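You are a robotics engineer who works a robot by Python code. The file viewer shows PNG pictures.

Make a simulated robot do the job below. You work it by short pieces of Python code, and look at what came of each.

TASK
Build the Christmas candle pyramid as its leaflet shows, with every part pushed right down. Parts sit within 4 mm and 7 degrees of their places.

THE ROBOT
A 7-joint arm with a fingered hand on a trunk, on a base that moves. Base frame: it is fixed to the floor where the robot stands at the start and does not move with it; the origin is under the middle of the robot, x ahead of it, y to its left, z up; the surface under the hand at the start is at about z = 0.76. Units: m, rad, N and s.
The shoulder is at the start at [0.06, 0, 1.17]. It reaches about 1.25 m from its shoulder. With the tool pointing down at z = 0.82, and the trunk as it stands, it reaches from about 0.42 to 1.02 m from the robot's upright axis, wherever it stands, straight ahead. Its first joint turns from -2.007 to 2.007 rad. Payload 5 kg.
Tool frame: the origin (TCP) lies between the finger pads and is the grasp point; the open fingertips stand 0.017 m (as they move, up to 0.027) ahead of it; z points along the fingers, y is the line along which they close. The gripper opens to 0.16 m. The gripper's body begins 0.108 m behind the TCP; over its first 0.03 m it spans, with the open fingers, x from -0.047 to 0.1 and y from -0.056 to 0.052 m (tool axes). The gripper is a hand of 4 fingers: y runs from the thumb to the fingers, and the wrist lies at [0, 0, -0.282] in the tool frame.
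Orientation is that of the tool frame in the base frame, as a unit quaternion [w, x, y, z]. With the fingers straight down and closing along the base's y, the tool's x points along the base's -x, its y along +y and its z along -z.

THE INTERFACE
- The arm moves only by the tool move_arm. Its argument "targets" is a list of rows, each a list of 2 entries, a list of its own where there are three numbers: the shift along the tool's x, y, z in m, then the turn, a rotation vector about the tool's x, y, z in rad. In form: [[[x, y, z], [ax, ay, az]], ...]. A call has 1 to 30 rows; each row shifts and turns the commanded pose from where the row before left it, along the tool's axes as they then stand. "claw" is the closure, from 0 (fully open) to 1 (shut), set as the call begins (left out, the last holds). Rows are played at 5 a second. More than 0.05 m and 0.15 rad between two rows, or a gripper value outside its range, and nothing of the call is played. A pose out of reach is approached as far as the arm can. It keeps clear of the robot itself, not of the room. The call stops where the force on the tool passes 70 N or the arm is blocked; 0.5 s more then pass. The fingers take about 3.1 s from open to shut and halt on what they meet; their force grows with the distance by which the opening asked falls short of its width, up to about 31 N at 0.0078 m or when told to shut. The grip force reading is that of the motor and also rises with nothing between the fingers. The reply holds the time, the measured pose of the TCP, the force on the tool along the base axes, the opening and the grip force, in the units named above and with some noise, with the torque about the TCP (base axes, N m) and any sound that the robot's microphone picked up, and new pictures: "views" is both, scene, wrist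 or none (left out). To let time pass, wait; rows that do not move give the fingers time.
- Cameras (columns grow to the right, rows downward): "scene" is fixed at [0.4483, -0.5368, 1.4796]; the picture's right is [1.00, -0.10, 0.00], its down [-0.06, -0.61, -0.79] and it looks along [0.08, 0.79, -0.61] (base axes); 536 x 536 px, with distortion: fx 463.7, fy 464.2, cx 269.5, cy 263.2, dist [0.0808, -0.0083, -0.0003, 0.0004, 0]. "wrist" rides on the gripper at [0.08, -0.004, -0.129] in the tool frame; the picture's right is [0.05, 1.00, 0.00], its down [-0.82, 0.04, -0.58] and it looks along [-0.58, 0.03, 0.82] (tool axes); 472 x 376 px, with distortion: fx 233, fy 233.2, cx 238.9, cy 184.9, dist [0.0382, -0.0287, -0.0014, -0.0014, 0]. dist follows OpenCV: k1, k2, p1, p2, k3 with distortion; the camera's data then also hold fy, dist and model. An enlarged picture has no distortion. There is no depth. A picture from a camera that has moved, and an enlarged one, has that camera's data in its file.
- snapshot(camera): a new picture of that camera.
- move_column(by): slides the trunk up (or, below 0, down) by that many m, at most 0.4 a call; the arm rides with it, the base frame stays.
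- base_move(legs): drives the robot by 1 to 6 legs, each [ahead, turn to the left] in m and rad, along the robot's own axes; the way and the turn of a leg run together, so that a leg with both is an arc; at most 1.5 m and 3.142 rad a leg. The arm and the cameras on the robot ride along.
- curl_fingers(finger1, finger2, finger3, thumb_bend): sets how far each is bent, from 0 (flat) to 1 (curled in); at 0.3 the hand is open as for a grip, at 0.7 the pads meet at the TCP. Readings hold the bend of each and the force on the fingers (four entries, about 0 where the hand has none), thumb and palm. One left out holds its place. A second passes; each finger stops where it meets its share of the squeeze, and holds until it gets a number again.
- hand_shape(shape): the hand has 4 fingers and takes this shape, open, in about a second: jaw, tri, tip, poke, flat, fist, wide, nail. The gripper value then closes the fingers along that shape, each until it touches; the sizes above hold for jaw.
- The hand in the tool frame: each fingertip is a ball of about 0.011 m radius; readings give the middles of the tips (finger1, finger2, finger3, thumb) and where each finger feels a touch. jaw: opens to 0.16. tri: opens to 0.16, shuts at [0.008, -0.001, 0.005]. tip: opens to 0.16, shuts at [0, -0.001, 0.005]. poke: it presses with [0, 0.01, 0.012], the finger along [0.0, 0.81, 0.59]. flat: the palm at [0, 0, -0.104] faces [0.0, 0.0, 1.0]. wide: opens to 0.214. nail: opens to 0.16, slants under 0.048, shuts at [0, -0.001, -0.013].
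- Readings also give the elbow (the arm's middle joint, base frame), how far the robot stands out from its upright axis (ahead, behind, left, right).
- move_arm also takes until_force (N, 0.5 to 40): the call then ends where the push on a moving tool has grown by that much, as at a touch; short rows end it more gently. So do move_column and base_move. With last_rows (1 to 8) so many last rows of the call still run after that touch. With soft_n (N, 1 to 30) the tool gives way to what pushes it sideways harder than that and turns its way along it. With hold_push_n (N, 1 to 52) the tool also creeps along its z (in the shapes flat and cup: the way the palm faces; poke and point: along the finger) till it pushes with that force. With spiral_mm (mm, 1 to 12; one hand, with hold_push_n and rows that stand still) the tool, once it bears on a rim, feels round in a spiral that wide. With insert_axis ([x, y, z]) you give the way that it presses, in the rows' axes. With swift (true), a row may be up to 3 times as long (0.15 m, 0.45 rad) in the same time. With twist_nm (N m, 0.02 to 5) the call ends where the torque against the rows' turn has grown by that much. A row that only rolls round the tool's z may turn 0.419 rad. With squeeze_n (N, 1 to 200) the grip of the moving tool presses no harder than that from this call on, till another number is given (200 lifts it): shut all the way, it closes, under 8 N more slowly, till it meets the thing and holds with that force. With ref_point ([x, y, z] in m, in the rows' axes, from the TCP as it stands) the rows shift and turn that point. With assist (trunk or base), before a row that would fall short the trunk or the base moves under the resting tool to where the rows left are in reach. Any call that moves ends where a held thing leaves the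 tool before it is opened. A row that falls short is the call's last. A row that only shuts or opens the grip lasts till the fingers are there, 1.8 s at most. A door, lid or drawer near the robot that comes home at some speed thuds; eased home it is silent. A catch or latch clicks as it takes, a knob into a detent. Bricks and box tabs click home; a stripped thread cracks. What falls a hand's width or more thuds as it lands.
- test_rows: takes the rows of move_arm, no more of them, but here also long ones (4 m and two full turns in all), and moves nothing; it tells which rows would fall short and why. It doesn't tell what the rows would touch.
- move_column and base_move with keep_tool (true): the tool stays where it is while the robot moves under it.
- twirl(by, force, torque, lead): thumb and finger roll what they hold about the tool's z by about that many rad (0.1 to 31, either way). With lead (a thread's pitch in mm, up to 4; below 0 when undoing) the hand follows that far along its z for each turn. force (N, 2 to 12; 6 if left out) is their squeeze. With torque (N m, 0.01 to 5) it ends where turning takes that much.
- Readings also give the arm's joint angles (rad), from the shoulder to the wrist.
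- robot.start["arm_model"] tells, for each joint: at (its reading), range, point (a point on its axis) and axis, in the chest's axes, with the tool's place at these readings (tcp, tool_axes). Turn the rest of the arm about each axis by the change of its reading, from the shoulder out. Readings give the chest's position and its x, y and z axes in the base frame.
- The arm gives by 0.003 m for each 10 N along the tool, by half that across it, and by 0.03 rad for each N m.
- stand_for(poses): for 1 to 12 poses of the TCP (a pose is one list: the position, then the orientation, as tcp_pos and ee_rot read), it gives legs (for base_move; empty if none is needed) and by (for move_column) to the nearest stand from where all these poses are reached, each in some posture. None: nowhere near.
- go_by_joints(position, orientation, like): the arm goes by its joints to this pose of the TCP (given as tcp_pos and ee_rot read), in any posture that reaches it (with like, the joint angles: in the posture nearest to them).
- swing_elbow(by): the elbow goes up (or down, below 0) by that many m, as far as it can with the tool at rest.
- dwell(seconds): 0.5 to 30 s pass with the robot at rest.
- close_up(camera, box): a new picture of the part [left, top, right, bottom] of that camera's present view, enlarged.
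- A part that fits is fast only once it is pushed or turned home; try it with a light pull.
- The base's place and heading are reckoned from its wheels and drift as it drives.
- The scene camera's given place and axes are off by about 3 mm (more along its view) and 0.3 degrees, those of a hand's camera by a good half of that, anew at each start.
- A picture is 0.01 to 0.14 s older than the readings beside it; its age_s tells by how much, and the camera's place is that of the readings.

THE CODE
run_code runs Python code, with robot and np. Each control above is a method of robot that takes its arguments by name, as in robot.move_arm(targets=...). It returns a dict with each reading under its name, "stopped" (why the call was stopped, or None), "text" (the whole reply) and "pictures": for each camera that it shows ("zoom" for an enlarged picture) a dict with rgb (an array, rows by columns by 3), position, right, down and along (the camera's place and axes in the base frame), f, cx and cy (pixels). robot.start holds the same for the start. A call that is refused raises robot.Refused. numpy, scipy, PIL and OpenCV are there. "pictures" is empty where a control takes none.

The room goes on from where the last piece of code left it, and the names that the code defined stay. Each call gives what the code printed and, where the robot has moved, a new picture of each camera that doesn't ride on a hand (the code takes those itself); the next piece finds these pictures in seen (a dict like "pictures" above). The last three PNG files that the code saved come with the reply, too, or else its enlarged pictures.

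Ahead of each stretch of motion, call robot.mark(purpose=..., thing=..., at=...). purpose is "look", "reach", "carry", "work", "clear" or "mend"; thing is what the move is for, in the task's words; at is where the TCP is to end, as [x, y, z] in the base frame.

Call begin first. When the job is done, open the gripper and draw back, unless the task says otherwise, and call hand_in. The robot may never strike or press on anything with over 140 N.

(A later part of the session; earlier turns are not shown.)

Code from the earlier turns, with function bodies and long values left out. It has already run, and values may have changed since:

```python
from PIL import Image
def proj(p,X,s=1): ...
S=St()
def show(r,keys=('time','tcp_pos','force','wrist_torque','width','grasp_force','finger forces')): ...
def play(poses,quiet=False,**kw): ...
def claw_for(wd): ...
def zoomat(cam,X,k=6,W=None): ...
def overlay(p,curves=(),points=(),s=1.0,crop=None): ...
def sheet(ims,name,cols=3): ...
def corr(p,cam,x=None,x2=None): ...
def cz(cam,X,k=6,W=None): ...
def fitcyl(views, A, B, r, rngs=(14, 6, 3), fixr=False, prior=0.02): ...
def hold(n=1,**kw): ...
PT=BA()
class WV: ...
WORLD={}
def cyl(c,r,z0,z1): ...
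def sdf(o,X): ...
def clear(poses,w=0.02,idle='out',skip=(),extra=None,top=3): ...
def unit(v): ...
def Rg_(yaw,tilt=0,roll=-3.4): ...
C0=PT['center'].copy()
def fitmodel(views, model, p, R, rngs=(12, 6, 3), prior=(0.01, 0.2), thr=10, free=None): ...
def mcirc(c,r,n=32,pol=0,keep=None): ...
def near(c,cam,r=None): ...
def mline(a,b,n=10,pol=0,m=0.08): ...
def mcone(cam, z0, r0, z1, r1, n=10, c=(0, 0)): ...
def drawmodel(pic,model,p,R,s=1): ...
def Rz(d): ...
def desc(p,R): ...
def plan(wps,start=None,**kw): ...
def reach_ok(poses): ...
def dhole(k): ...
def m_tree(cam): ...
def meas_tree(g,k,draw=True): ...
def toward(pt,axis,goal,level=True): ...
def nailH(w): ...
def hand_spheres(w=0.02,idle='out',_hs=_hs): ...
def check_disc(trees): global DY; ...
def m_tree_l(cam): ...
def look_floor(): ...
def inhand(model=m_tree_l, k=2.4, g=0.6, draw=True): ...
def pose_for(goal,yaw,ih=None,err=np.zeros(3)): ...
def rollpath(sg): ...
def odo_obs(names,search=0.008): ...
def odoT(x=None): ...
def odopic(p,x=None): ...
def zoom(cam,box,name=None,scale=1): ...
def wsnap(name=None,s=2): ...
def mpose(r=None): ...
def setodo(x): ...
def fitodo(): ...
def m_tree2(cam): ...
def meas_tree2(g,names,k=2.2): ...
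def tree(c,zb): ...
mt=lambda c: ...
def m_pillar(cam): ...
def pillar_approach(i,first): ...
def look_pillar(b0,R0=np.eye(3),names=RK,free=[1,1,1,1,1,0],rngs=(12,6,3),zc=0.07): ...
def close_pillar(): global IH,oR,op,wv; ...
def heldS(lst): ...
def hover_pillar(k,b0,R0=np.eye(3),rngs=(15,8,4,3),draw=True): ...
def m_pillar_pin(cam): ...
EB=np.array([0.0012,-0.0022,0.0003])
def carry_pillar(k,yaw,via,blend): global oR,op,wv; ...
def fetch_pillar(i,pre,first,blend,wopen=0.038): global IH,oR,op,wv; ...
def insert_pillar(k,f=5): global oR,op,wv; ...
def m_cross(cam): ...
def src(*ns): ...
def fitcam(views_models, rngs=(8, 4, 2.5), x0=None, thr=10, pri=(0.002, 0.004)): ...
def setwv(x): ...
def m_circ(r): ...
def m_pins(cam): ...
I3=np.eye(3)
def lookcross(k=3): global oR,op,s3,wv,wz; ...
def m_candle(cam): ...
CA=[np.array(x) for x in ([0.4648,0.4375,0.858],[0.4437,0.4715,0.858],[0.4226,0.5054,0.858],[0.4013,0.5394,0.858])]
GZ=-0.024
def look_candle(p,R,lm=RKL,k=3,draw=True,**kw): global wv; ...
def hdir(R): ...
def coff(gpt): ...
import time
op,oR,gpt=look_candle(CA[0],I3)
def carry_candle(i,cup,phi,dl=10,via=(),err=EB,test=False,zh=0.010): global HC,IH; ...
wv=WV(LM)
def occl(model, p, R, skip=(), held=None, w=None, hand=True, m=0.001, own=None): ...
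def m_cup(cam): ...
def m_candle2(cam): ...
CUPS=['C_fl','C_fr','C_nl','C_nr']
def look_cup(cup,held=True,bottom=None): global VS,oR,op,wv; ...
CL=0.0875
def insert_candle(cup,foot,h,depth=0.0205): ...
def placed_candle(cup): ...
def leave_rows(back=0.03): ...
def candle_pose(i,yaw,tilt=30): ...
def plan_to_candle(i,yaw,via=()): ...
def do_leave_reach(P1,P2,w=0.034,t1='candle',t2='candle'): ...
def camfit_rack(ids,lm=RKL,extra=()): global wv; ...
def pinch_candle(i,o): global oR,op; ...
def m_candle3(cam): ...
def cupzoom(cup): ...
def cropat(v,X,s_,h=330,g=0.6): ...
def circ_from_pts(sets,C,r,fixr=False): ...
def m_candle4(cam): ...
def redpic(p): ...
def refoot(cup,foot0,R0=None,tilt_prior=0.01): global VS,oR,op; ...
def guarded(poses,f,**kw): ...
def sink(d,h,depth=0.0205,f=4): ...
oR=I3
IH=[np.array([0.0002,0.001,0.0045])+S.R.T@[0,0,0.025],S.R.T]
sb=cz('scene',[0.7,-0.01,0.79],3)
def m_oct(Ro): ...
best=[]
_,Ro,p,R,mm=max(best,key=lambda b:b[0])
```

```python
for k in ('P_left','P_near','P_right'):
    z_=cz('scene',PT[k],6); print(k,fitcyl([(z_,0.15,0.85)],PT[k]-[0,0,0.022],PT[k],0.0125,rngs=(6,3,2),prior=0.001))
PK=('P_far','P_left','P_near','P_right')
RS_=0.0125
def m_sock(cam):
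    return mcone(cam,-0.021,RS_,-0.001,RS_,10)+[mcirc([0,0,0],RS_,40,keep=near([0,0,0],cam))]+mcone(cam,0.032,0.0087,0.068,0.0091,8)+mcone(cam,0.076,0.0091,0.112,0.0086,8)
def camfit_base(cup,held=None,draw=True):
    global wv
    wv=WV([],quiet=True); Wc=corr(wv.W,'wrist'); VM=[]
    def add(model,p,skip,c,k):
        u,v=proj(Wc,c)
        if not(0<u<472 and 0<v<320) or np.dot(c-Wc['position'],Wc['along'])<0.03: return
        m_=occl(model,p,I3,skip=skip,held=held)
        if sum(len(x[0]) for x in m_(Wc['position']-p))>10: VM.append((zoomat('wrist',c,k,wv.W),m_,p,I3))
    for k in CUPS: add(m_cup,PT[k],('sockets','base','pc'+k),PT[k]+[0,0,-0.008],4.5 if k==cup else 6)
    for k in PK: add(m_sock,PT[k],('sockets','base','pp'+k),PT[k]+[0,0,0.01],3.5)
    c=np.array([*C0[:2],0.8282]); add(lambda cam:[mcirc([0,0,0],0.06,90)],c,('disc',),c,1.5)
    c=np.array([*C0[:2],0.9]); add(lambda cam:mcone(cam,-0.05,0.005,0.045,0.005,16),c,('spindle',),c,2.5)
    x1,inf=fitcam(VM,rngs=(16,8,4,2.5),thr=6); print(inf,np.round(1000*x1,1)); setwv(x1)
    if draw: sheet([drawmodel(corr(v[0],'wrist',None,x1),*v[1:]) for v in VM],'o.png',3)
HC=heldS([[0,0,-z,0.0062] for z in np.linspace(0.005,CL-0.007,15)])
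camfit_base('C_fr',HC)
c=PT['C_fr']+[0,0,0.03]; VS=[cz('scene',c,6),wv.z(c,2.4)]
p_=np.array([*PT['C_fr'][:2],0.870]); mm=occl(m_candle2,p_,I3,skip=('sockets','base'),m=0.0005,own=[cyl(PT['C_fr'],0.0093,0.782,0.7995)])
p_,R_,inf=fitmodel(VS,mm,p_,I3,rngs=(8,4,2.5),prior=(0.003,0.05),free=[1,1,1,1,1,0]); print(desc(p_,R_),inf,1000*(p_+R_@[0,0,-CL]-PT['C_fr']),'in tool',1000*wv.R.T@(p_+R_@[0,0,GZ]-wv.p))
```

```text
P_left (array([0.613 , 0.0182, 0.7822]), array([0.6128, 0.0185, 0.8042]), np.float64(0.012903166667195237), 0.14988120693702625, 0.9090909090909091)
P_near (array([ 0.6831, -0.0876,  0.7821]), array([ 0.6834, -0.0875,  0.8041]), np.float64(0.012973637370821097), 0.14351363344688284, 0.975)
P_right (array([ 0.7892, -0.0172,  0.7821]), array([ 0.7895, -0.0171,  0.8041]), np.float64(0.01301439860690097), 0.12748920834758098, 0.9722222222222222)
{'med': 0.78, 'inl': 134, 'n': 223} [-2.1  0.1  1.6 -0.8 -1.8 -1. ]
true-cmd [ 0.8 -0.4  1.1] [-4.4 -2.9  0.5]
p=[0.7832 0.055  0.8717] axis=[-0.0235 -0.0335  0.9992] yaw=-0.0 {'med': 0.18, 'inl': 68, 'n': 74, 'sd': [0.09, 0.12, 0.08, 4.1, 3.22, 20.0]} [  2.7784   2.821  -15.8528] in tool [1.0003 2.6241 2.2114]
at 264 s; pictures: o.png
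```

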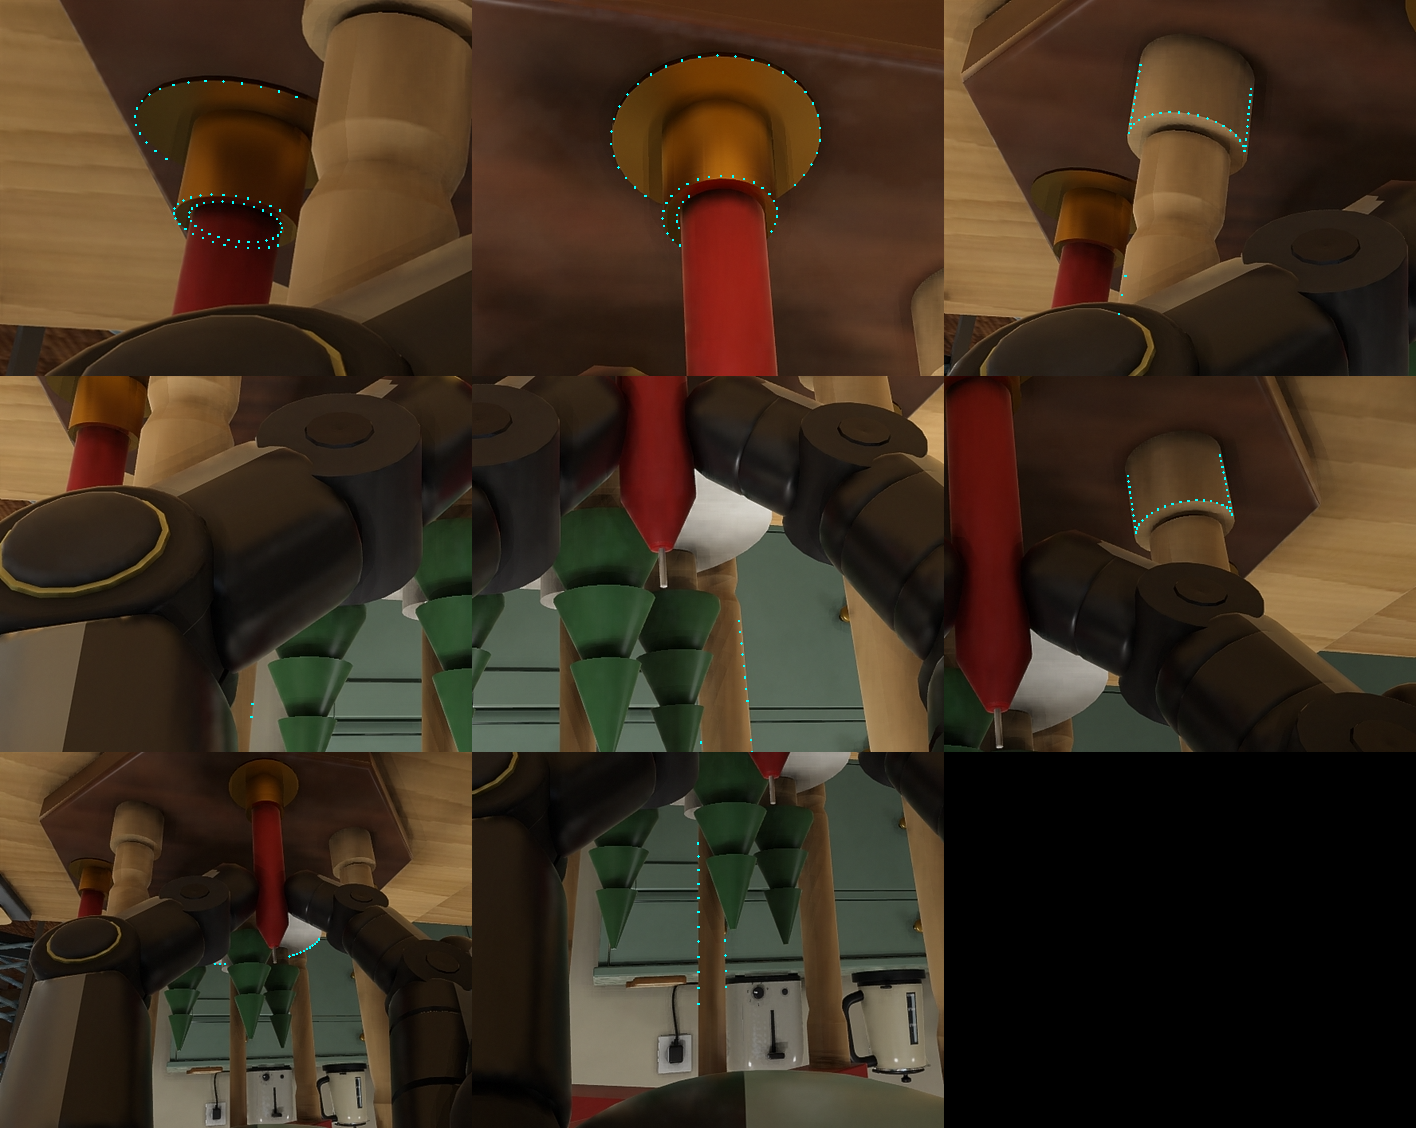

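```python
RS_=0.01297
camfit_base('C_fr',HC,draw=False)
wz=wv.z(PT['C_fr']+[0,0,0.032],2.4)
for rc in (0.0069,0.00695,0.007,0.00705):
    m5=lambda cam:mcone(cam,-CL-0.003,rc,-0.012,rc,26)+mcone(cam,-0.0105,0.0066,-0.001,0.0019,6)
    p_=np.array([*PT['C_fr'][:2],0.870]); mm=occl(m5,p_,I3,skip=('sockets','base'),m=0.0005,own=[cyl(PT['C_fr'],0.0093,0.782,0.7995)])
    p_,R_,inf=fitmodel([wz],mm,p_,I3,rngs=(8,4,2.5),prior=(0.01,0.01),free=[1,1,1,1,1,0]); print(rc,desc(p_,R_),inf['med'],np.round(1000*(p_+R_@[0,0,-CL+0.017]-PT['C_fr']),2),'in tool',np.round(1000*wv.R.T@(p_+R_@[0,0,GZ]-wv.p),2))
print('ideal in tool',np.round(1000*wv.R.T@(np.array([*PT['C_fr'][:2],0.870+GZ])-wv.p),2), S.last['touch'] if 'touch' in S.last else None)
placed_candle('C_fr')
P1,P2=plan_to_candle(2,52,via=[(np.array([0.77,0.17,0.915]),Rg_(-35,30,-2.8)),(np.array([0.66,0.27,0.92]),Rg_(0,30,-2.8))])
```

```text
{'med': 0.36, 'inl': 179, 'n': 220} [-2.1 -0.3  1.4  0.3 -2.1 -0.4]
true-cmd [ 1.  -0.2  1. ] [-4.8 -1.8  1. ]
0.0069 p=[0.7851 0.0571 0.8724] axis=[ 0.0038 -0.0027  1.    ] yaw=0.0 0.14 [2.39 2.25 1.79] in tool [2.02 2.53 0.65]
0.00695 p=[0.7845 0.0564 0.8721] axis=[ 0.0033 -0.0029  1.    ] yaw=0.0 0.15 [1.77 1.53 1.47] in tool [1.35 2.58 1.42]
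0.007 p=[0.7839 0.0557 0.8718] axis=[ 0.0038 -0.003   1.    ] yaw=0.0 0.12 [1.14 0.84 1.16] in tool [0.72 2.64 2.15]
0.00705 p=[0.7831 0.0548 0.8714] axis=[ 0.0041 -0.0026  1.    ] yaw=0.0 0.12 [ 0.36 -0.04  0.76] in tool [-0.08  2.71  3.08]
ideal in tool [0.35 2.1  4.38] [None, [-0.0003, 0.0079, 0.0055], None, [0.0006, -0.0067, 0.004]]
20 [(5.2, 'pcC_fr', 'f2tip', 0), (8.1, 'candle2', 'f2tip', 22), (13.8, 'blade3', 'thumbtip', 22), (17.8, 'candle3', 'f2tip', 21), (18.5, 'ppP_right', 'idle', 0)] every row is in reach
at 264 s; pictures: scene, 1238_zoom.png, 1239_zoom.png, 1240_zoom.png
```

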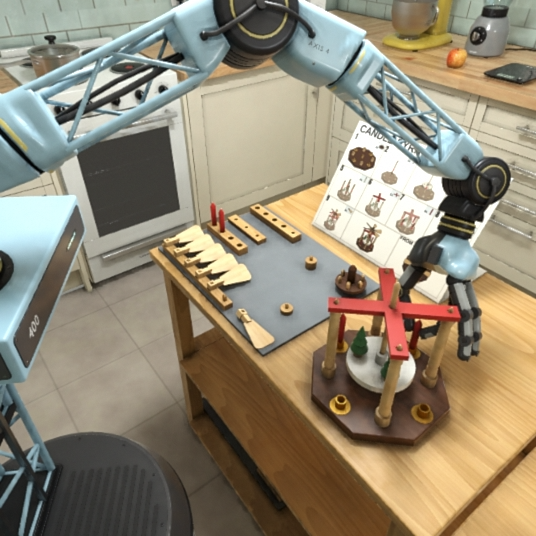

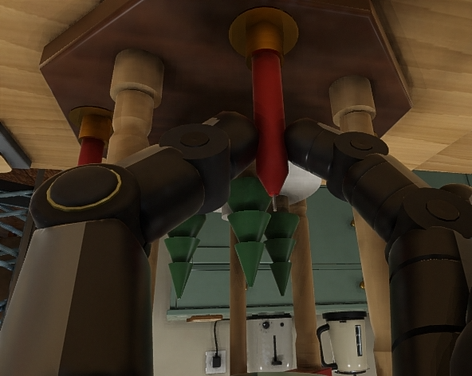

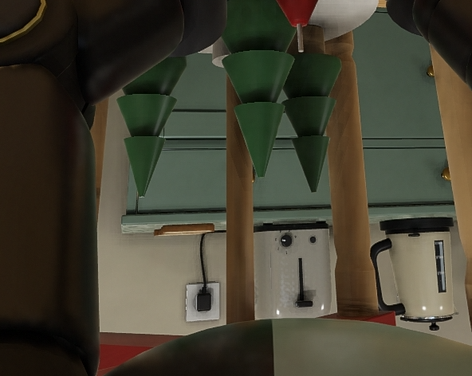

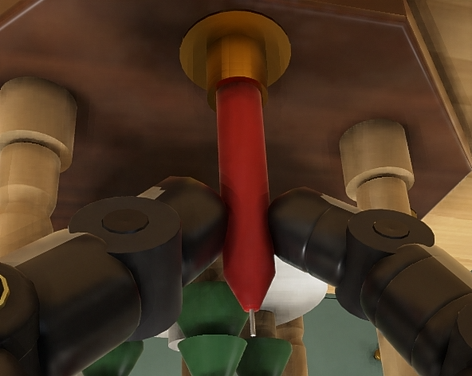

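```python
RC_=0.00705
def m_candle(cam): return mcone(cam,-0.064,RC_,-0.013,RC_,14)+mcone(cam,-0.0105,0.0067,-0.001,0.0019,6)
r=do_leave_reach(P1,P2)
camfit_rack([2,3]); o=coff(CA[2]+[0,0,GZ]); wsnap('w.png',2)
```

```text
stopped: None | time=266.5 tcp_pos=[0.8073, 0.0724, 0.8662] force=[0.3, 0.7, -0.3] wrist_torque=[0.02, -0.02, -0.01] width=0.034 grasp_force=0.1 finger forces=[0.0, 0.0, 0.1, 0.1, 0.1, 0.1]
stopped: None | time=271.0 tcp_pos=[0.4218, 0.5057, 0.8385] force=[-0.5, 0.2, 0.2] wrist_torque=[0.02, 0.01, 0.03] width=0.0344 grasp_force=0.0 finger forces=[0.0, 0.1, 0.0, 0.0, 0.0, 0.0]
  rows 20 err mm [2.1202 0.1617 1.0679] mrad [-4.3594 -0.3358 -4.1502]
   ["joints allow a turn about the tool's z of: [2.269, -4.189]"]
{'med': 0.41, 'inl': 138, 'n': 150} [-0.7 -1.3 -0.   0.3 -0.3 -0.6]
true-cmd [ 1.3 -0.1 -0.1] [-4.  -1.  -4.1]
offset along, across, up [-1.44 -0.45  0.39]
at 271 s; pictures: scene, o.png, w.png
```

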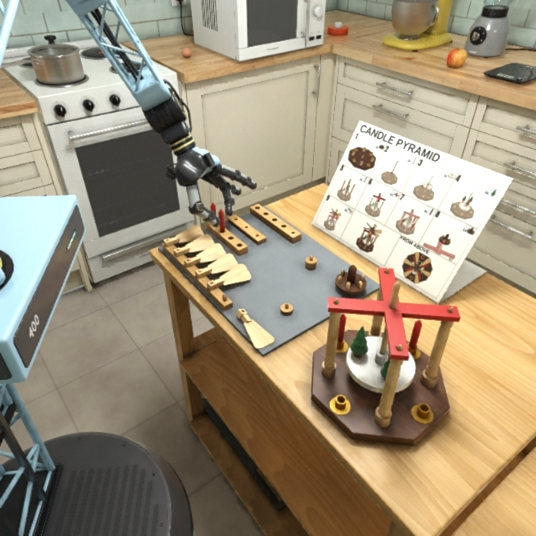

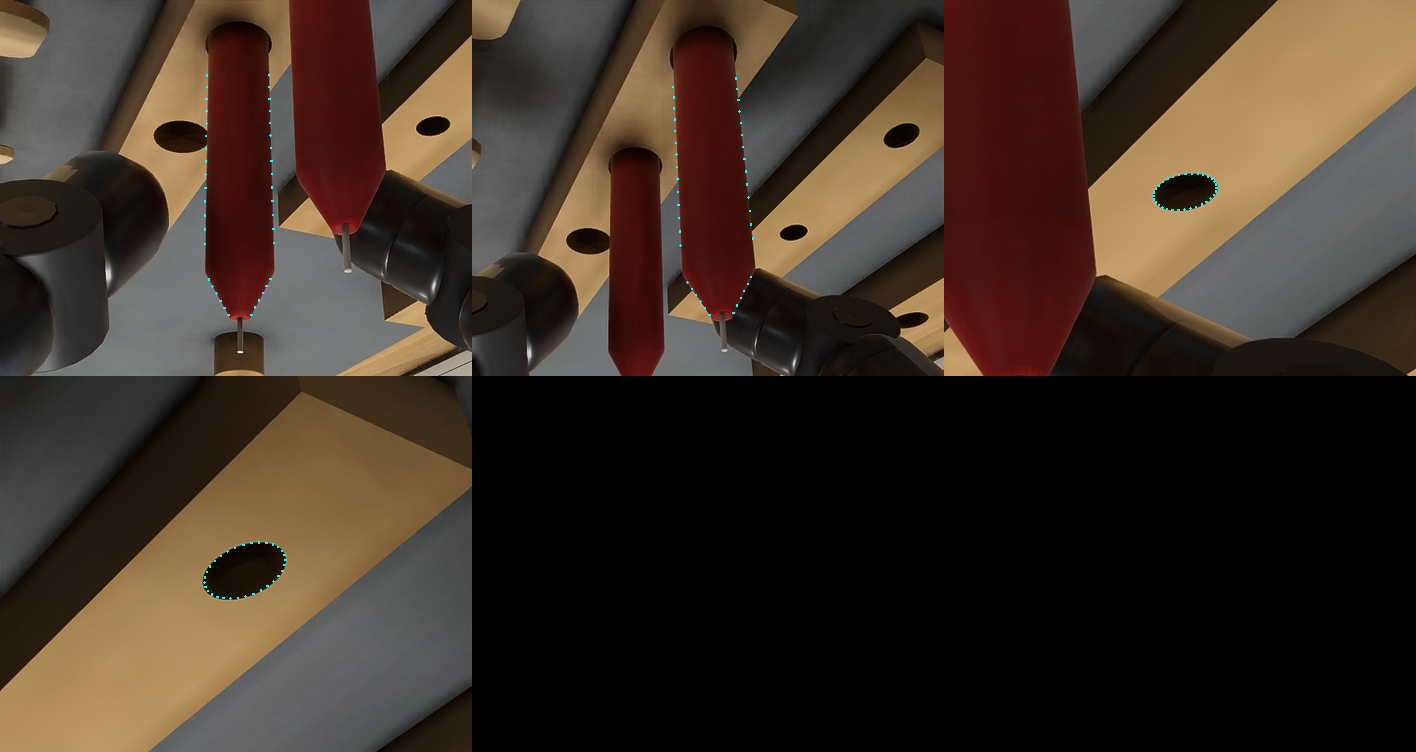

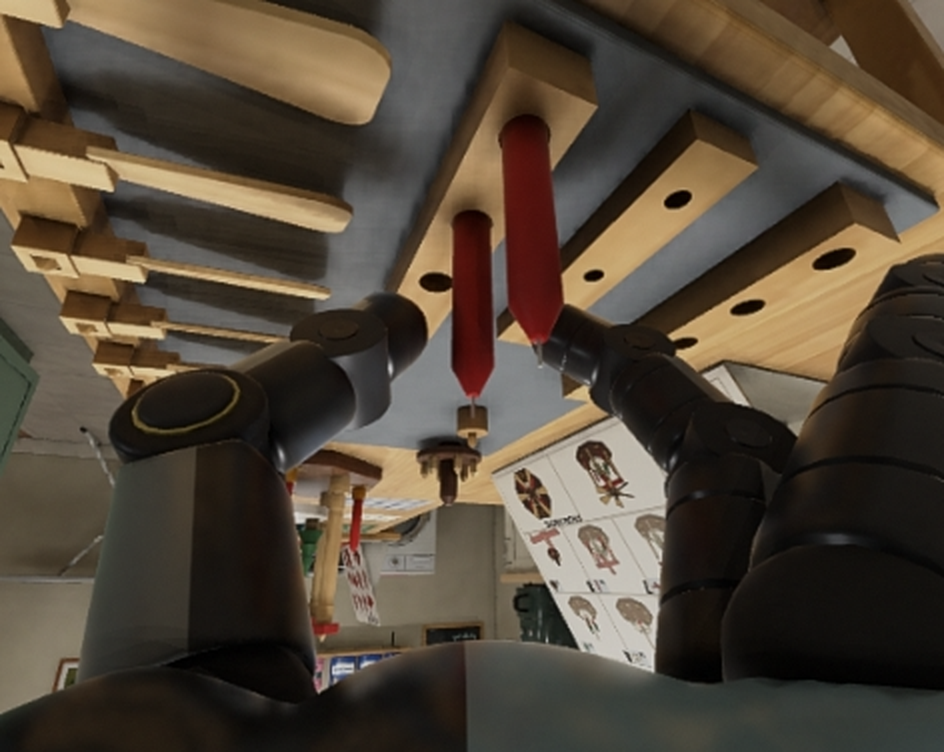

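```python
def pinch_candle(i,o):
    global op,oR
    d=o[0]*hdir(S.R)+(o[1]-0.0014)*unit(S.R[:,1]*[1,1,0])
    r=play([(S.p+d,S.R)]*5,claw=1.0,squeeze_n=10)
    time.sleep(0.2); camfit_rack([j for j in (i+1,) if j<4])
    c=CA[i]+[0,0,-0.032]; vs=[cz('scene',c,6),wv.z(c,3)]
    mm=occl(m_candle,CA[i],I3,skip=('candle%d'%i,'racks'),m=0.0005)
    op,oR,inf=fitmodel(vs,mm,CA[i],I3,rngs=(10,5,2.5),prior=(0.002,0.01),free=[1,1,1,1,1,0]); print(desc(op,oR),inf)
    print('grip point in tool',np.round(1000*wv.R.T@(op+oR@[0,0,GZ]-wv.p),2))
    sheet([drawmodel(v,mm,op,oR) for v in vs],'o.png',2)
pinch_candle(2,o)
CL=0.0885
P,gp=carry_candle(2,'C_nl',213.7,dl=8,via=[([0.49,0.25,0.905],Rg_(85,30,-2.8)),([0.53,-0.03,0.895],Rg_(126,30,-2.8))],zh=0.007)
print(clear(P[4:],0.014,'both',extra=HC,top=6))
```

```text
stopped: None | time=272.5 tcp_pos=[0.4218, 0.5021, 0.8385] force=[-0.8, 0.0, 0.4] wrist_torque=[-0.02, -0.02, 0.01] width=0.0089 grasp_force=8.5 finger forces=[0.0, 5.2, 0.0, 0.0, 5.0, 0.0]
  rows 5 err mm [ 2.1014 -1.0644  1.0679] mrad [-4.8656 -0.2132 -2.323 ]
   ['mean force: [0.08, -0.13, 0.27]', 'touch: [-, [0.0014, 0.007, 0.0052], -, [0.0021, -0.0073, 0.0039]]', "joints allow a turn about the tool's z of: [2.269, -4.189]"]
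{'med': 0.48, 'inl': 91, 'n': 110} [-0.2 -1.4  0.2  3.7 -0.8 -0.7]
true-cmd [ 2.  -1.1  0.2] [-6.2 -3.8 -1.9]
p=[0.4227 0.5064 0.8581] axis=[-0.0019  0.0065  1.    ] yaw=0.0 {'med': 0.21, 'inl': 56, 'n': 59, 'sd': [0.08, 0.06, 0.06, 1.91, 1.9, 4.0]}
grip point in tool [1.28 2.38 4.15]
22 [(2.4, 'racks', 'held', 0), (6.9, 'sockets', 'held', 19), (17.7, 'ppP_left', 'idle', 19), (17.8, 'cross', 'idle', 19)] would fall short: row 12, 13, 14, 15, 16, 17, 18, 19, 20 (row 12: joint 4 at its end (1 is at the shoulder); short by 0.009 m and 0.017 rad; another posture of the arm reaches the last pose; with assist the robot looks for a place from which the rows are in reach)
[(6.9, 'sockets', 'held', 17), (17.7, 'ppP_left', 'idle', 17), (17.8, 'cross', 'idle', 17), (24.9, 'base', 'held', 17), (25.6, 'ppP_near', 'thumb', 17), (25.7, 'blade1', 'held', 2)]
at 272 s; pictures: scene, o.png
```

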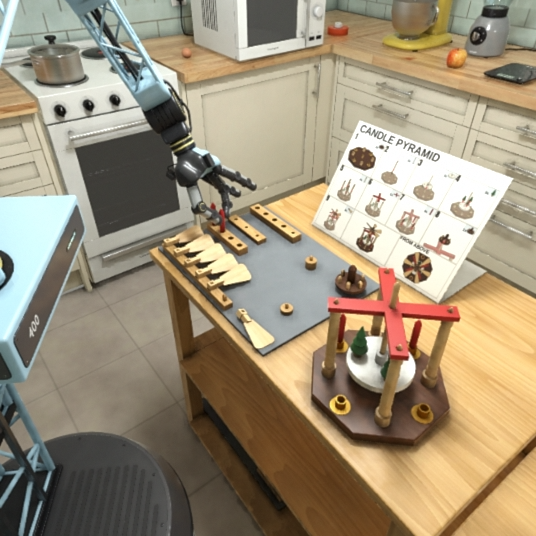

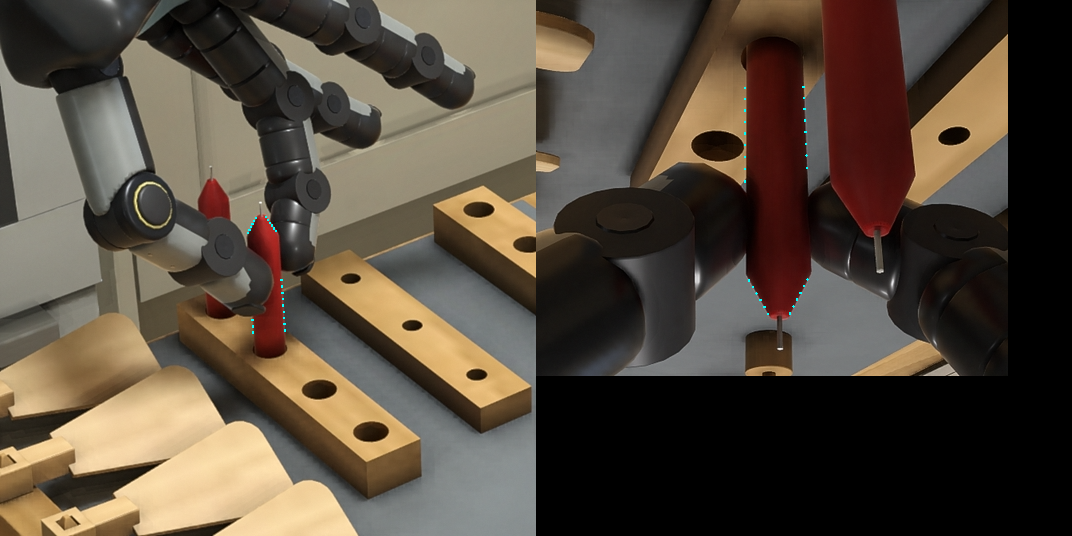

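```python
r=robot.dwell(seconds=0.5); S.last=r; show(r); print(r['touch'],r['fingertips'])
def carry_candle(i,cup,phi,dl=10,via=(),err=EB,zh=0.010,ap=0.05,up=0.018):
    global IH,HC
    IH=[wv.R.T@(op-wv.p),wv.R.T@oR]; HC=heldS([[0,0,-z,0.007] for z in np.linspace(0.005,CL-0.007,9)])
    WORLD.pop('candle%d'%i,None)
    goal=PT[cup]+[0,0,CL+zh]; gp,gR=pose_for(goal,phi-90+dl,err=err)
    out=Rz(phi+dl)@[1,0,0]; p0=S.p.copy()
    P0=[(p0+[0,0,z],S.R) for z in (0.004,0.012,0.024)]
    P=P0+plan([(p0+[0,0,0.055],S.R)]+[(np.array(p),R if R is not None else gR) for p,R in via]+[(gp+ap*out+[0,0,up],gR),(gp,gR)],start=P0[-1],blend=0.04,v=0.04,v0=0.4)
    fine=[(a[0]*(1-t)+b[0]*t,a[1] if t<0.5 else b[1]) for a,b in zip(P[3:-1],P[4:]) for t in (0,0.33,0.66)]+P[-1:]
    print(len(P),clear(fine,0.014,'both',extra=HC,top=6),reach_ok(P)); return P,gp
P,gp=carry_candle(2,'C_nl',213.7,dl=8,via=[([0.525,0.25,0.905],Rg_(65,30,-2.8)),([0.552,0.04,0.895],Rg_(108,30,-2.8)),([0.565,-0.055,0.89],Rg_(128,30,-2.8))],zh=0.007,ap=0.025,up=0.008)
```

```text
stopped: None | time=273.0 tcp_pos=[0.4218, 0.502, 0.8385] force=[0.1, -0.2, 0.2] wrist_torque=[0.01, -0.01, -0.01] width=0.0099 grasp_force=10.2 finger forces=[0.0, 8.9, 0.0, 0.1, 8.5, 0.0]
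[None, [0.0018, 0.007, 0.0054], None, [0.0019, -0.0065, 0.0031]] [[0.0306, 0.1101, -0.0028], [-0.0004, 0.0146, 0.0062], [-0.0293, 0.1086, -0.003], [0.0, -0.0176, 0.0043]]
23 [(6.9, 'sockets', 'held', 57), (17.7, 'ppP_left', 'idle', 57), (17.8, 'cross', 'idle', 57), (24.9, 'base', 'held', 57), (25.2, 'candle3', 'held', 0), (25.6, 'ppP_near', 'thumb', 57)] would fall short: row 16 (row 16: joint 4 at its end (1 is at the shoulder); short by 0.024 m and 0.087 rad; another posture of the arm reaches the last pose; with assist the robot looks for a place from which the rows are in reach)
at 273 s; pictures: scene
```

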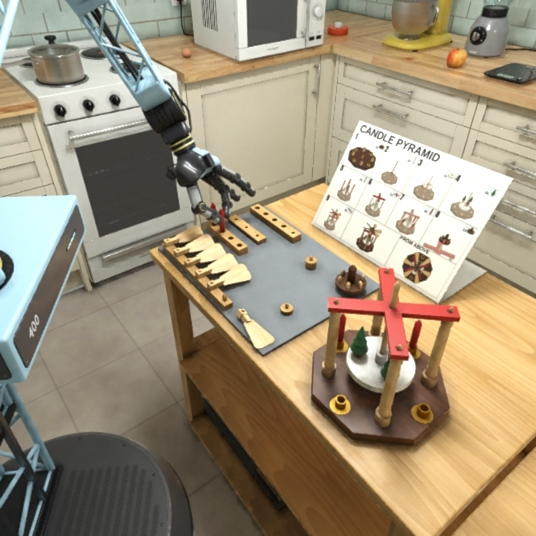

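```python
robot.mark(purpose='mend',thing='candle',at=(S.p+0.002*hdir(S.R)).tolist())
d=0.002*hdir(S.R)
r=play([(S.p,S.R),(S.p+d,S.R),(S.p+d,S.R)],claw=claw_for(0.019),quiet=True); show(r)
r=hold(1,claw=1.0,squeeze_n=10); print(r['fingertips'])
def refit_rack(i):
    global op,oR
    time.sleep(0.2); camfit_rack([j for j in (i+1,) if j<4])
    c=CA[i]+[0,0,-0.032]; vs=[cz('scene',c,6),wv.z(c,3)]
    mm=occl(m_candle,CA[i],I3,skip=('candle%d'%i,'racks'),m=0.0005)
    op,oR,inf=fitmodel(vs,mm,CA[i],I3,rngs=(10,5,2.5),prior=(0.002,0.01),free=[1,1,1,1,1,0]); print(desc(op,oR),inf)
    print('grip point in tool',np.round(1000*wv.R.T@(op+oR@[0,0,GZ]-wv.p),2))
    sheet([drawmodel(v,mm,op,oR) for v in vs],'o.png',2)
refit_rack(2)
for vi in ([([0.54,0.25,0.905],Rg_(58,30,-2.8)),([0.565,0.05,0.895],Rg_(92,30,-2.8)),([0.57,-0.06,0.89],Rg_(122,30,-2.8))],
           [([0.54,0.25,0.905],Rg_(62,25,-2.8)),([0.555,0.05,0.895],Rg_(100,20,-2.8)),([0.57,-0.06,0.89],Rg_(126,25,-2.8))]):
    P,gp=carry_candle(2,'C_nl',213.7,dl=8,via=vi,zh=0.007,ap=0.025,up=0.008)
    print(np.round([np.linalg.norm((p-0.282*R[:,2])[:2]) for p,R in P],3))
```

```text
stopped: None | time=275.0 tcp_pos=[0.4218, 0.5029, 0.8394] force=[-0.3, 0.7, 0.4] wrist_torque=[-0.01, -0.01, 0.0] width=0.0181 grasp_force=0.0 finger forces=[0.0, 0.1, 0.0, 0.0, 0.0, 0.1]
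stopped: None | time=276.3 tcp_pos=[0.4217, 0.503, 0.8394] force=[-0.9, 0.2, 0.9] wrist_torque=[0.02, 0.02, -0.01] width=0.0097 grasp_force=9.7 finger forces=[0.0, 8.5, 0.1, 0.1, 8.6, 0.0]
  rows 1 err mm [ 3.5733 -1.3962  1.9679] mrad [-3.748   1.4953 -4.2762]
   ['mean force: [-0.02, -0.01, -0.01]', 'touch: [-, [0.0007, 0.0067, 0.0047], -, [0.0014, -0.0071, 0.0034]]', "joints allow a turn about the tool's z of: [2.269, -4.189]"]
[[0.0297, 0.1107, -0.0041], [-0.0004, 0.0155, 0.0058], [-0.03, 0.1119, -0.004], [0.0, -0.0171, 0.0035]]
{'med': 0.38, 'inl': 94, 'n': 110} [-0.4 -1.  -0.2  2.1 -2.2 -2.6]
true-cmd [ 3.2 -1.1  1.4] [-2.2 -2.1 -3.4]
p=[0.4224 0.507  0.8584] axis=[0.0043 0.0171 0.9998] yaw=-0.0 {'med': 0.24, 'inl': 57, 'n': 63, 'sd': [0.07, 0.06, 0.06, 1.86, 1.98, 4.0]}
grip point in tool [1.32 1.59 5.13]
23 [(6.9, 'sockets', 'held', 57), (17.5, 'cross', 'idle', 57), (17.9, 'ppP_left', 'thumbtip', 39), (24.9, 'base', 'held', 57), (25.2, 'candle3', 'held', 0), (25.9, 'racks', 'held', 0)] every row is in reach
[0.654 0.654 0.654 0.653 0.631 0.607 0.585 0.565 0.548 0.533 0.519 0.492 0.464 0.443 0.43  0.425 0.428 0.438 0.454 0.475 0.512 0.538 0.546]
23 [(6.9, 'sockets', 'held', 57), (17.5, 'cross', 'idle', 57), (18.1, 'ppP_left', 'idle', 57), (24.7, 'candle3', 'held', 0), (24.9, 'base', 'held', 57), (25.3, 'racks', 'held', 0)] every row is in reach
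[0.654 0.654 0.654 0.653 0.631 0.606 0.584 0.564 0.547 0.534 0.522 0.503 0.481 0.466 0.459 0.459 0.463 0.468 0.479 0.495 0.518 0.538 0.546]
at 276 s; pictures: scene, o.png
```

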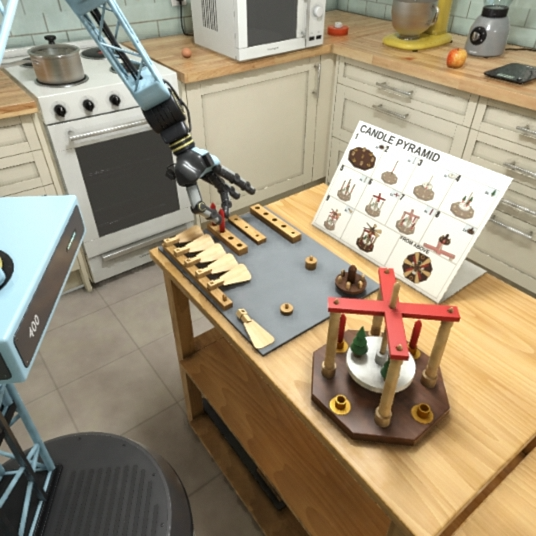

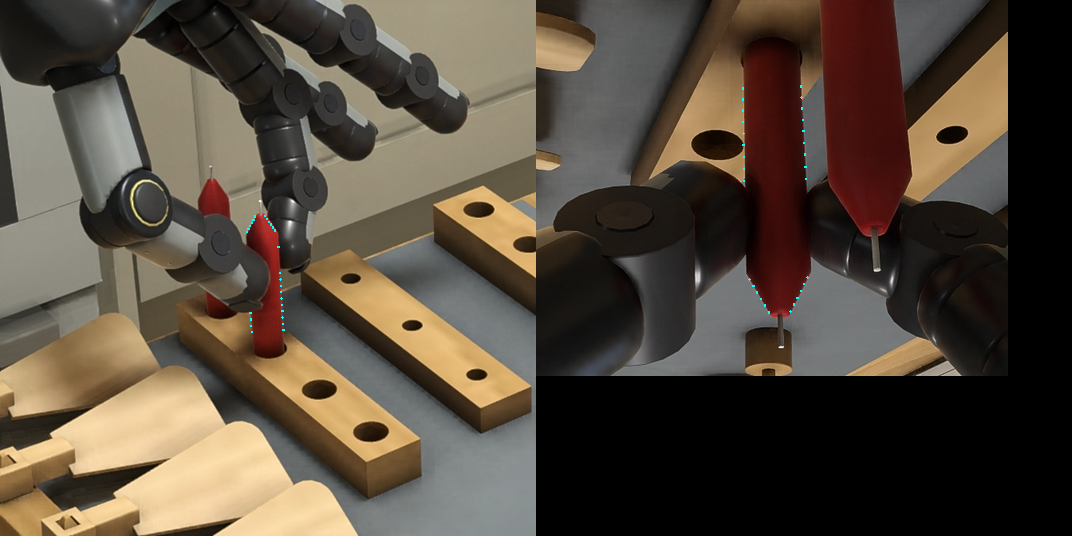

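```python
P,gp=carry_candle(2,'C_nl',213.7,dl=8,via=[([0.54,0.25,0.905],Rg_(60,28,-2.8)),([0.56,0.05,0.895],Rg_(96,24,-2.8)),([0.57,-0.06,0.89],Rg_(124,27,-2.8))],zh=0.007,ap=0.025,up=0.008)
robot.mark(purpose='carry',thing='candle',at=(gp-[0,0,0.025]).tolist())
r=play(P); assert not r['stopped']; time.sleep(0.35)
def m_candle6(cam):
    return mcone(cam,-CL-0.003,RC_,-0.012,RC_,26)+mcone(cam,-0.0105,0.0066,-0.001,0.0019,6)+[mcirc([0,0,-CL],0.00675,44,keep=near([0,0,0],cam))]
def look_cup2(cup,scene=True,pri=(0.003,0.03)):
    global op,oR,VS,HC
    HC=heldS([[0,0,-z,0.0062] for z in np.linspace(0.005,CL-0.007,15)])
    camfit_base(cup,HC,draw=False)
    op=wv.p+wv.R@IH[0]; oR=wv.R@IH[1]; c=op-[0,0,0.047]; print('by the grip: foot - cup',np.round(1000*(op+oR@[0,0,-CL]-PT[cup]),2))
    VS=[wv.z(c,2.4),wv.z(op-[0,0,0.075],5),cz('scene',c,6)]
    mm=occl(m_candle6,op,oR,skip=('sockets','base'),m=0.0005,own=[cyl(PT[cup],0.0093,0.782,0.7985)])
    for vs in ([VS[:2],VS] if scene else [VS[:2]]):
        op,oR,inf=fitmodel(vs,mm,op,oR,rngs=(12,5,2.5),prior=pri,free=[1,1,1,1,1,0]); foot=op+oR@[0,0,-CL]
        print(len(vs),desc(op,oR),inf['med'],inf['inl'],inf['n'],'\n  foot - cup',np.round(1000*(foot-PT[cup]),2),'grip point in tool',np.round(1000*wv.R.T@(op+oR@[0,0,GZ]-wv.p),2))
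    cs=[PT[cup]+mcirc([0,0,0],rr,24)[0] for rr in (0.0072,0.0095)]
    sheet([overlay(v,[op+X@oR.T for X,T,_ in mm(oR.T@(v['position']-op))]+cs,s=s_) for v,s_ in zip(VS,(1.5,1.5,1.3))],'z.png',3)
    return foot
foot=look_cup2('C_nl',scene=False)
```

```text
23 [(6.9, 'sockets', 'held', 57), (17.5, 'cross', 'idle', 57), (18.1, 'ppP_left', 'idle', 57), (24.9, 'base', 'held', 57), (24.9, 'candle3', 'held', 0), (25.4, 'racks', 'held', 0)] every row is in reach
stopped: None | time=281.4 tcp_pos=[0.6192, -0.0589, 0.8762] force=[0.0, -0.8, 0.3] wrist_torque=[0.03, -0.02, -0.03] width=0.0097 grasp_force=9.7 finger forces=[0.0, 8.7, 0.1, 0.1, 8.8, 0.0]
  rows 23 err mm [ 2.1496 -1.4535  0.4233] mrad [-5.3888  0.3687 -7.5932]
   ['touch: [-, [0.0002, 0.0069, 0.0049], -, [0.0002, -0.0073, 0.0041]]', "joints allow a turn about the tool's z of: [3.84, -2.269]"]
{'med': 0.32, 'inl': 236, 'n': 296} [ 0.  -0.6 -1.1  1.6 -3.6 -0. ]
true-cmd [ 0.9 -1.8  0.5] [-3.1  0.2 -4.4]
by the grip: foot - cup [-0.3   0.17  7.23]
2 p=[ 0.6225 -0.0532  0.8962] axis=[0.0139 0.0098 0.9999] yaw=78.3 0.22 115 119 
  foot - cup [ 1.83 -0.4   7.48] grip point in tool [-0.75 -0.48  5.88]
at 281 s; pictures: scene
```

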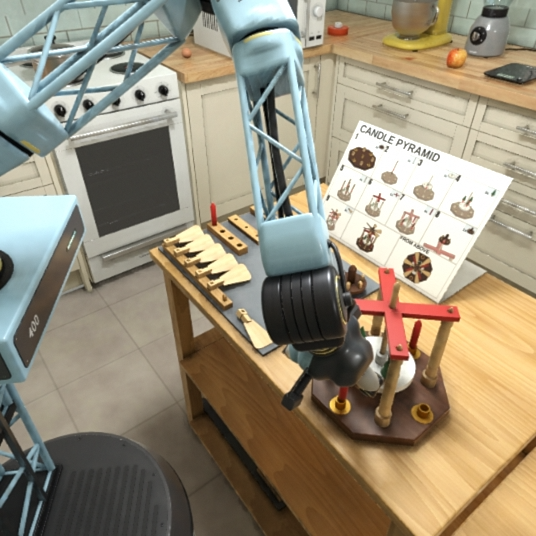

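```python
foot=look_cup2('C_nl',scene=True)
Image.open('z.png').save('z2.png')
```

```text
{'med': 0.31, 'inl': 234, 'n': 294} [ 0.  -0.6 -1.1  1.6 -3.6 -0.1]
true-cmd [ 0.9 -1.8  0.5] [-3.1  0.2 -4.4]
by the grip: foot - cup [-0.3   0.16  7.24]
2 p=[ 0.6224 -0.0532  0.8962] axis=[0.0136 0.0096 0.9999] yaw=78.3 0.23 117 121 
  foot - cup [ 1.81 -0.42  7.51] grip point in tool [-0.71 -0.48  5.85]
3 p=[ 0.6221 -0.0535  0.8963] axis=[0.0112 0.007  0.9999] yaw=78.3 0.23 127 134 
  foot - cup [ 1.72 -0.5   7.67] grip point in tool [-0.5  -0.49  5.54]
at 281 s; pictures: none, as the robot has not moved
```

View /tmp/z2.png

```text
The path /tmp/z2.png does not exist. Please provide a valid path.
```

```python
import os
print(os.getcwd(), len(os.listdir('.')), sorted(os.listdir('.'))[-8:], os.path.getsize('z2.png'))
import shutil; print(shutil.disk_usage('.'))
```

```text
/workdir/runs/start0 18 ['printed.txt', 's.png', 'sf.png', 'w.png', 'z.png', 'z1.png', 'z2.png', 'z3.png'] 1244160
usage(total=270553174016, used=1988255744, free=85123022848)
at 281 s; pictures: none, as the robot has not moved
```

View /workdir/runs/start0/z2.png

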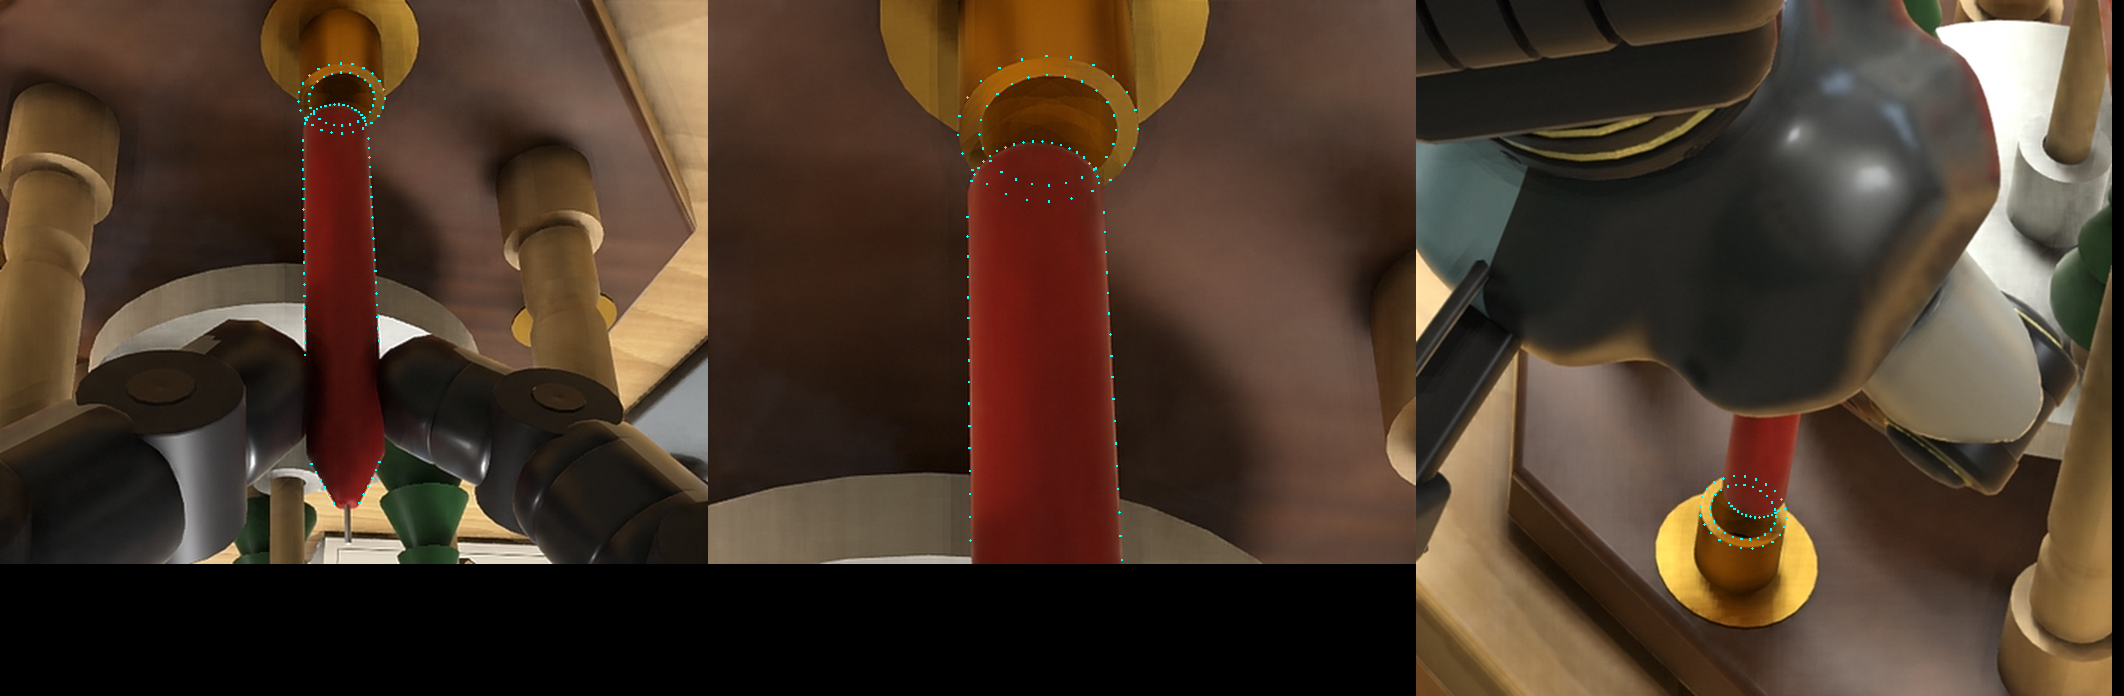

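```python
import inspect as _i
_sheet=sheet
def sheet(ims,name,cols=3):
    _sheet(ims,name,cols); im=Image.open(name)
    if max(im.size)>1900: s=1900/max(im.size); im.resize((int(im.width*s),int(im.height*s)),Image.LANCZOS).save(name)
def near_cup(cup,foot,h=0.0025):
    global IH
    IH=[wv.R.T@(op-wv.p),wv.R.T@oR]
    g,gR=toward(foot,oR[:,2],PT[cup]+[0,0,h])
    r=play([((S.p+g)/2,gR),(g,gR)],quiet=True); show(r); time.sleep(0.4)
    return look_cup2(cup,scene=True)
foot=near_cup('C_nl',foot)
```

```text
stopped: None | time=282.0 tcp_pos=[0.6175, -0.0589, 0.8723] force=[-1.3, -0.3, -0.4] wrist_torque=[-0.02, 0.01, -0.03] width=0.0097 grasp_force=9.8 finger forces=[0.1, 8.7, 0.1, 0.1, 8.8, 0.0]
{'med': 0.33, 'inl': 224, 'n': 281} [ 0.1 -0.5 -0.9  2.1 -2.7 -1.5]
true-cmd [ 1.9 -1.7  2. ] [-2.1  2.9 -2.9]
by the grip: foot - cup [0.85 0.22 3.93]
2 p=[ 0.6204 -0.0526  0.8916] axis=[0.0012 0.0012 1.    ] yaw=78.3 0.18 93 101 
  foot - cup [0.84 0.92 2.96] grip point in tool [-0.39  0.15  6.65]
3 p=[ 0.6203 -0.0527  0.8917] axis=[0.0009 0.0007 1.    ] yaw=78.3 0.19 93 101 
  foot - cup [0.83 0.91 2.98] grip point in tool [-0.36  0.14  6.6 ]
at 282 s; pictures: scene, z.png
```

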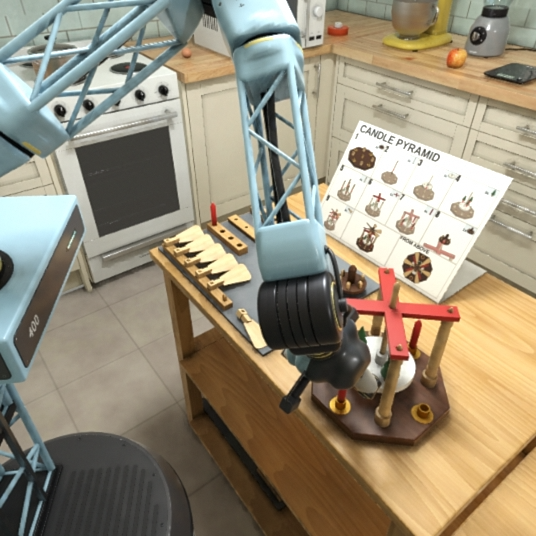

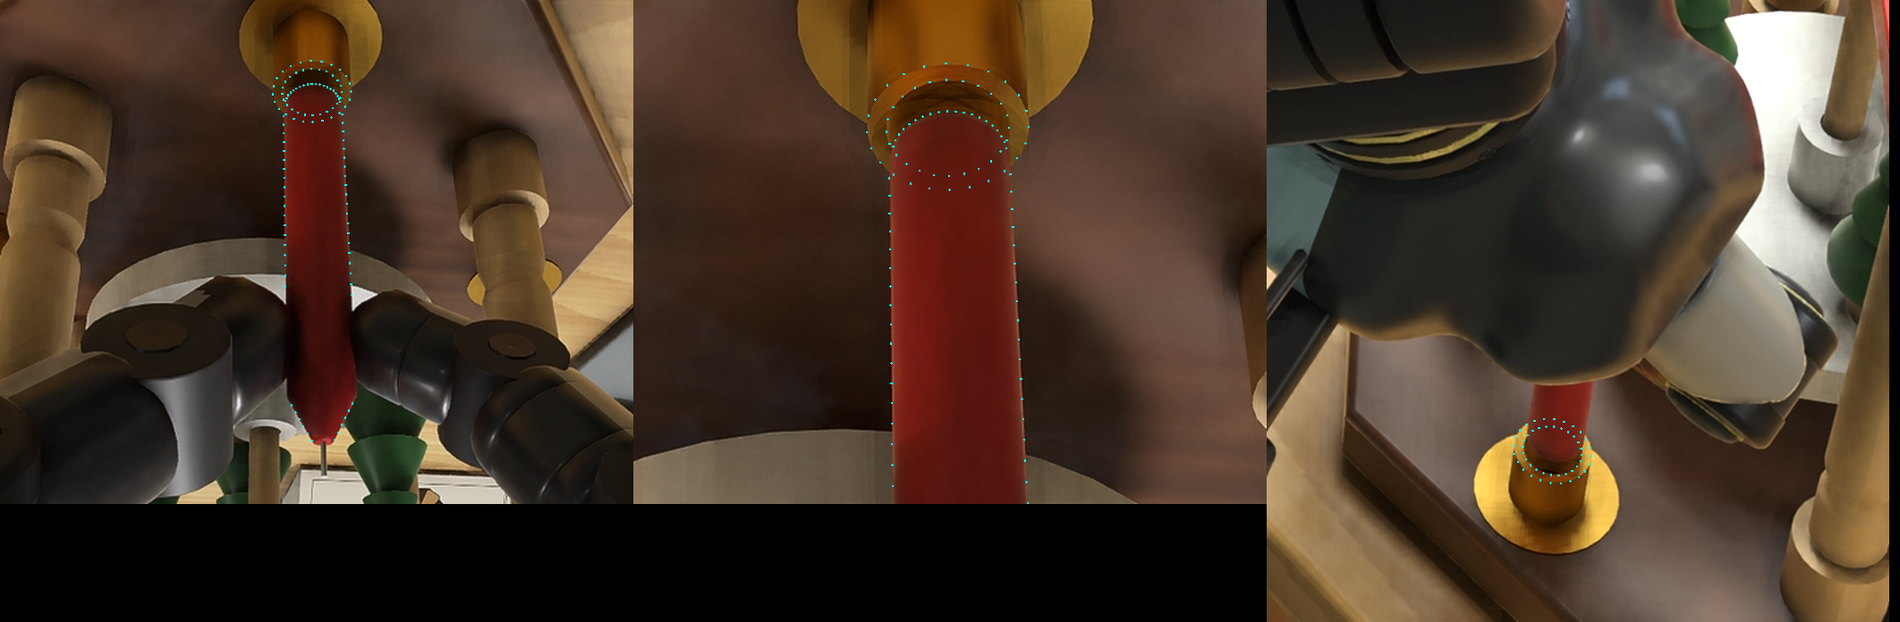

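```python
IH=[wv.R.T@(op-wv.p),wv.R.T@oR]
r=sink([-0.0008,-0.0006],0.0033,depth=0.020)
time.sleep(0.2); _=look_cup2('C_nl',scene=False)
placed_candle('C_nl')
```

```text
stopped: stopped in row 11: the force on the tool changed by as much as was asked; the commanded pose now lies on the row's line, as far along as the tool got | time=284.9 tcp_pos=[0.6154, -0.0592, 0.8515] force=[0.9, -0.4, 1.6] wrist_torque=[0.0, -0.02, 0.0] width=0.0102 grasp_force=10.0 finger forces=[0.0, 9.5, 0.1, 0.1, 9.7, 0.1]
  rows 11 err mm [ 1.6473 -1.1853  4.2278] mrad [-5.3619  2.7303 -4.7137]
   ['touch: [-, [0.001, 0.0066, 0.0042], -, [0.0, -0.0073, 0.0046]]', "joints allow a turn about the tool's z of: [3.84, -2.443]", "stopped in row 11: the force on the tool changed by as much as was asked; the commanded pose now lies on the row's line, as far along as the tool got"]
  cmd now [ 0.6151 -0.0544  0.8489] t -1.25
below rim by about 19.0
{'med': 0.31, 'inl': 175, 'n': 212} [ 0.5 -0.7  0.5 -1.2 -0.6  2.6]
true-cmd [ 1.3 -0.7  2.3] [-7.7  2.1 -3.1]
by the grip: foot - cup [ -0.56   0.89 -19.05]
2 p=[ 0.6205 -0.0521  0.87  ] axis=[0.0277 0.0301 0.9992] yaw=78.4 0.25 62 71 
  foot - cup [ -1.33  -1.12 -18.57] grip point in tool [-0.98 -0.87  6.41]
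at 285 s; pictures: scene, z.png
```

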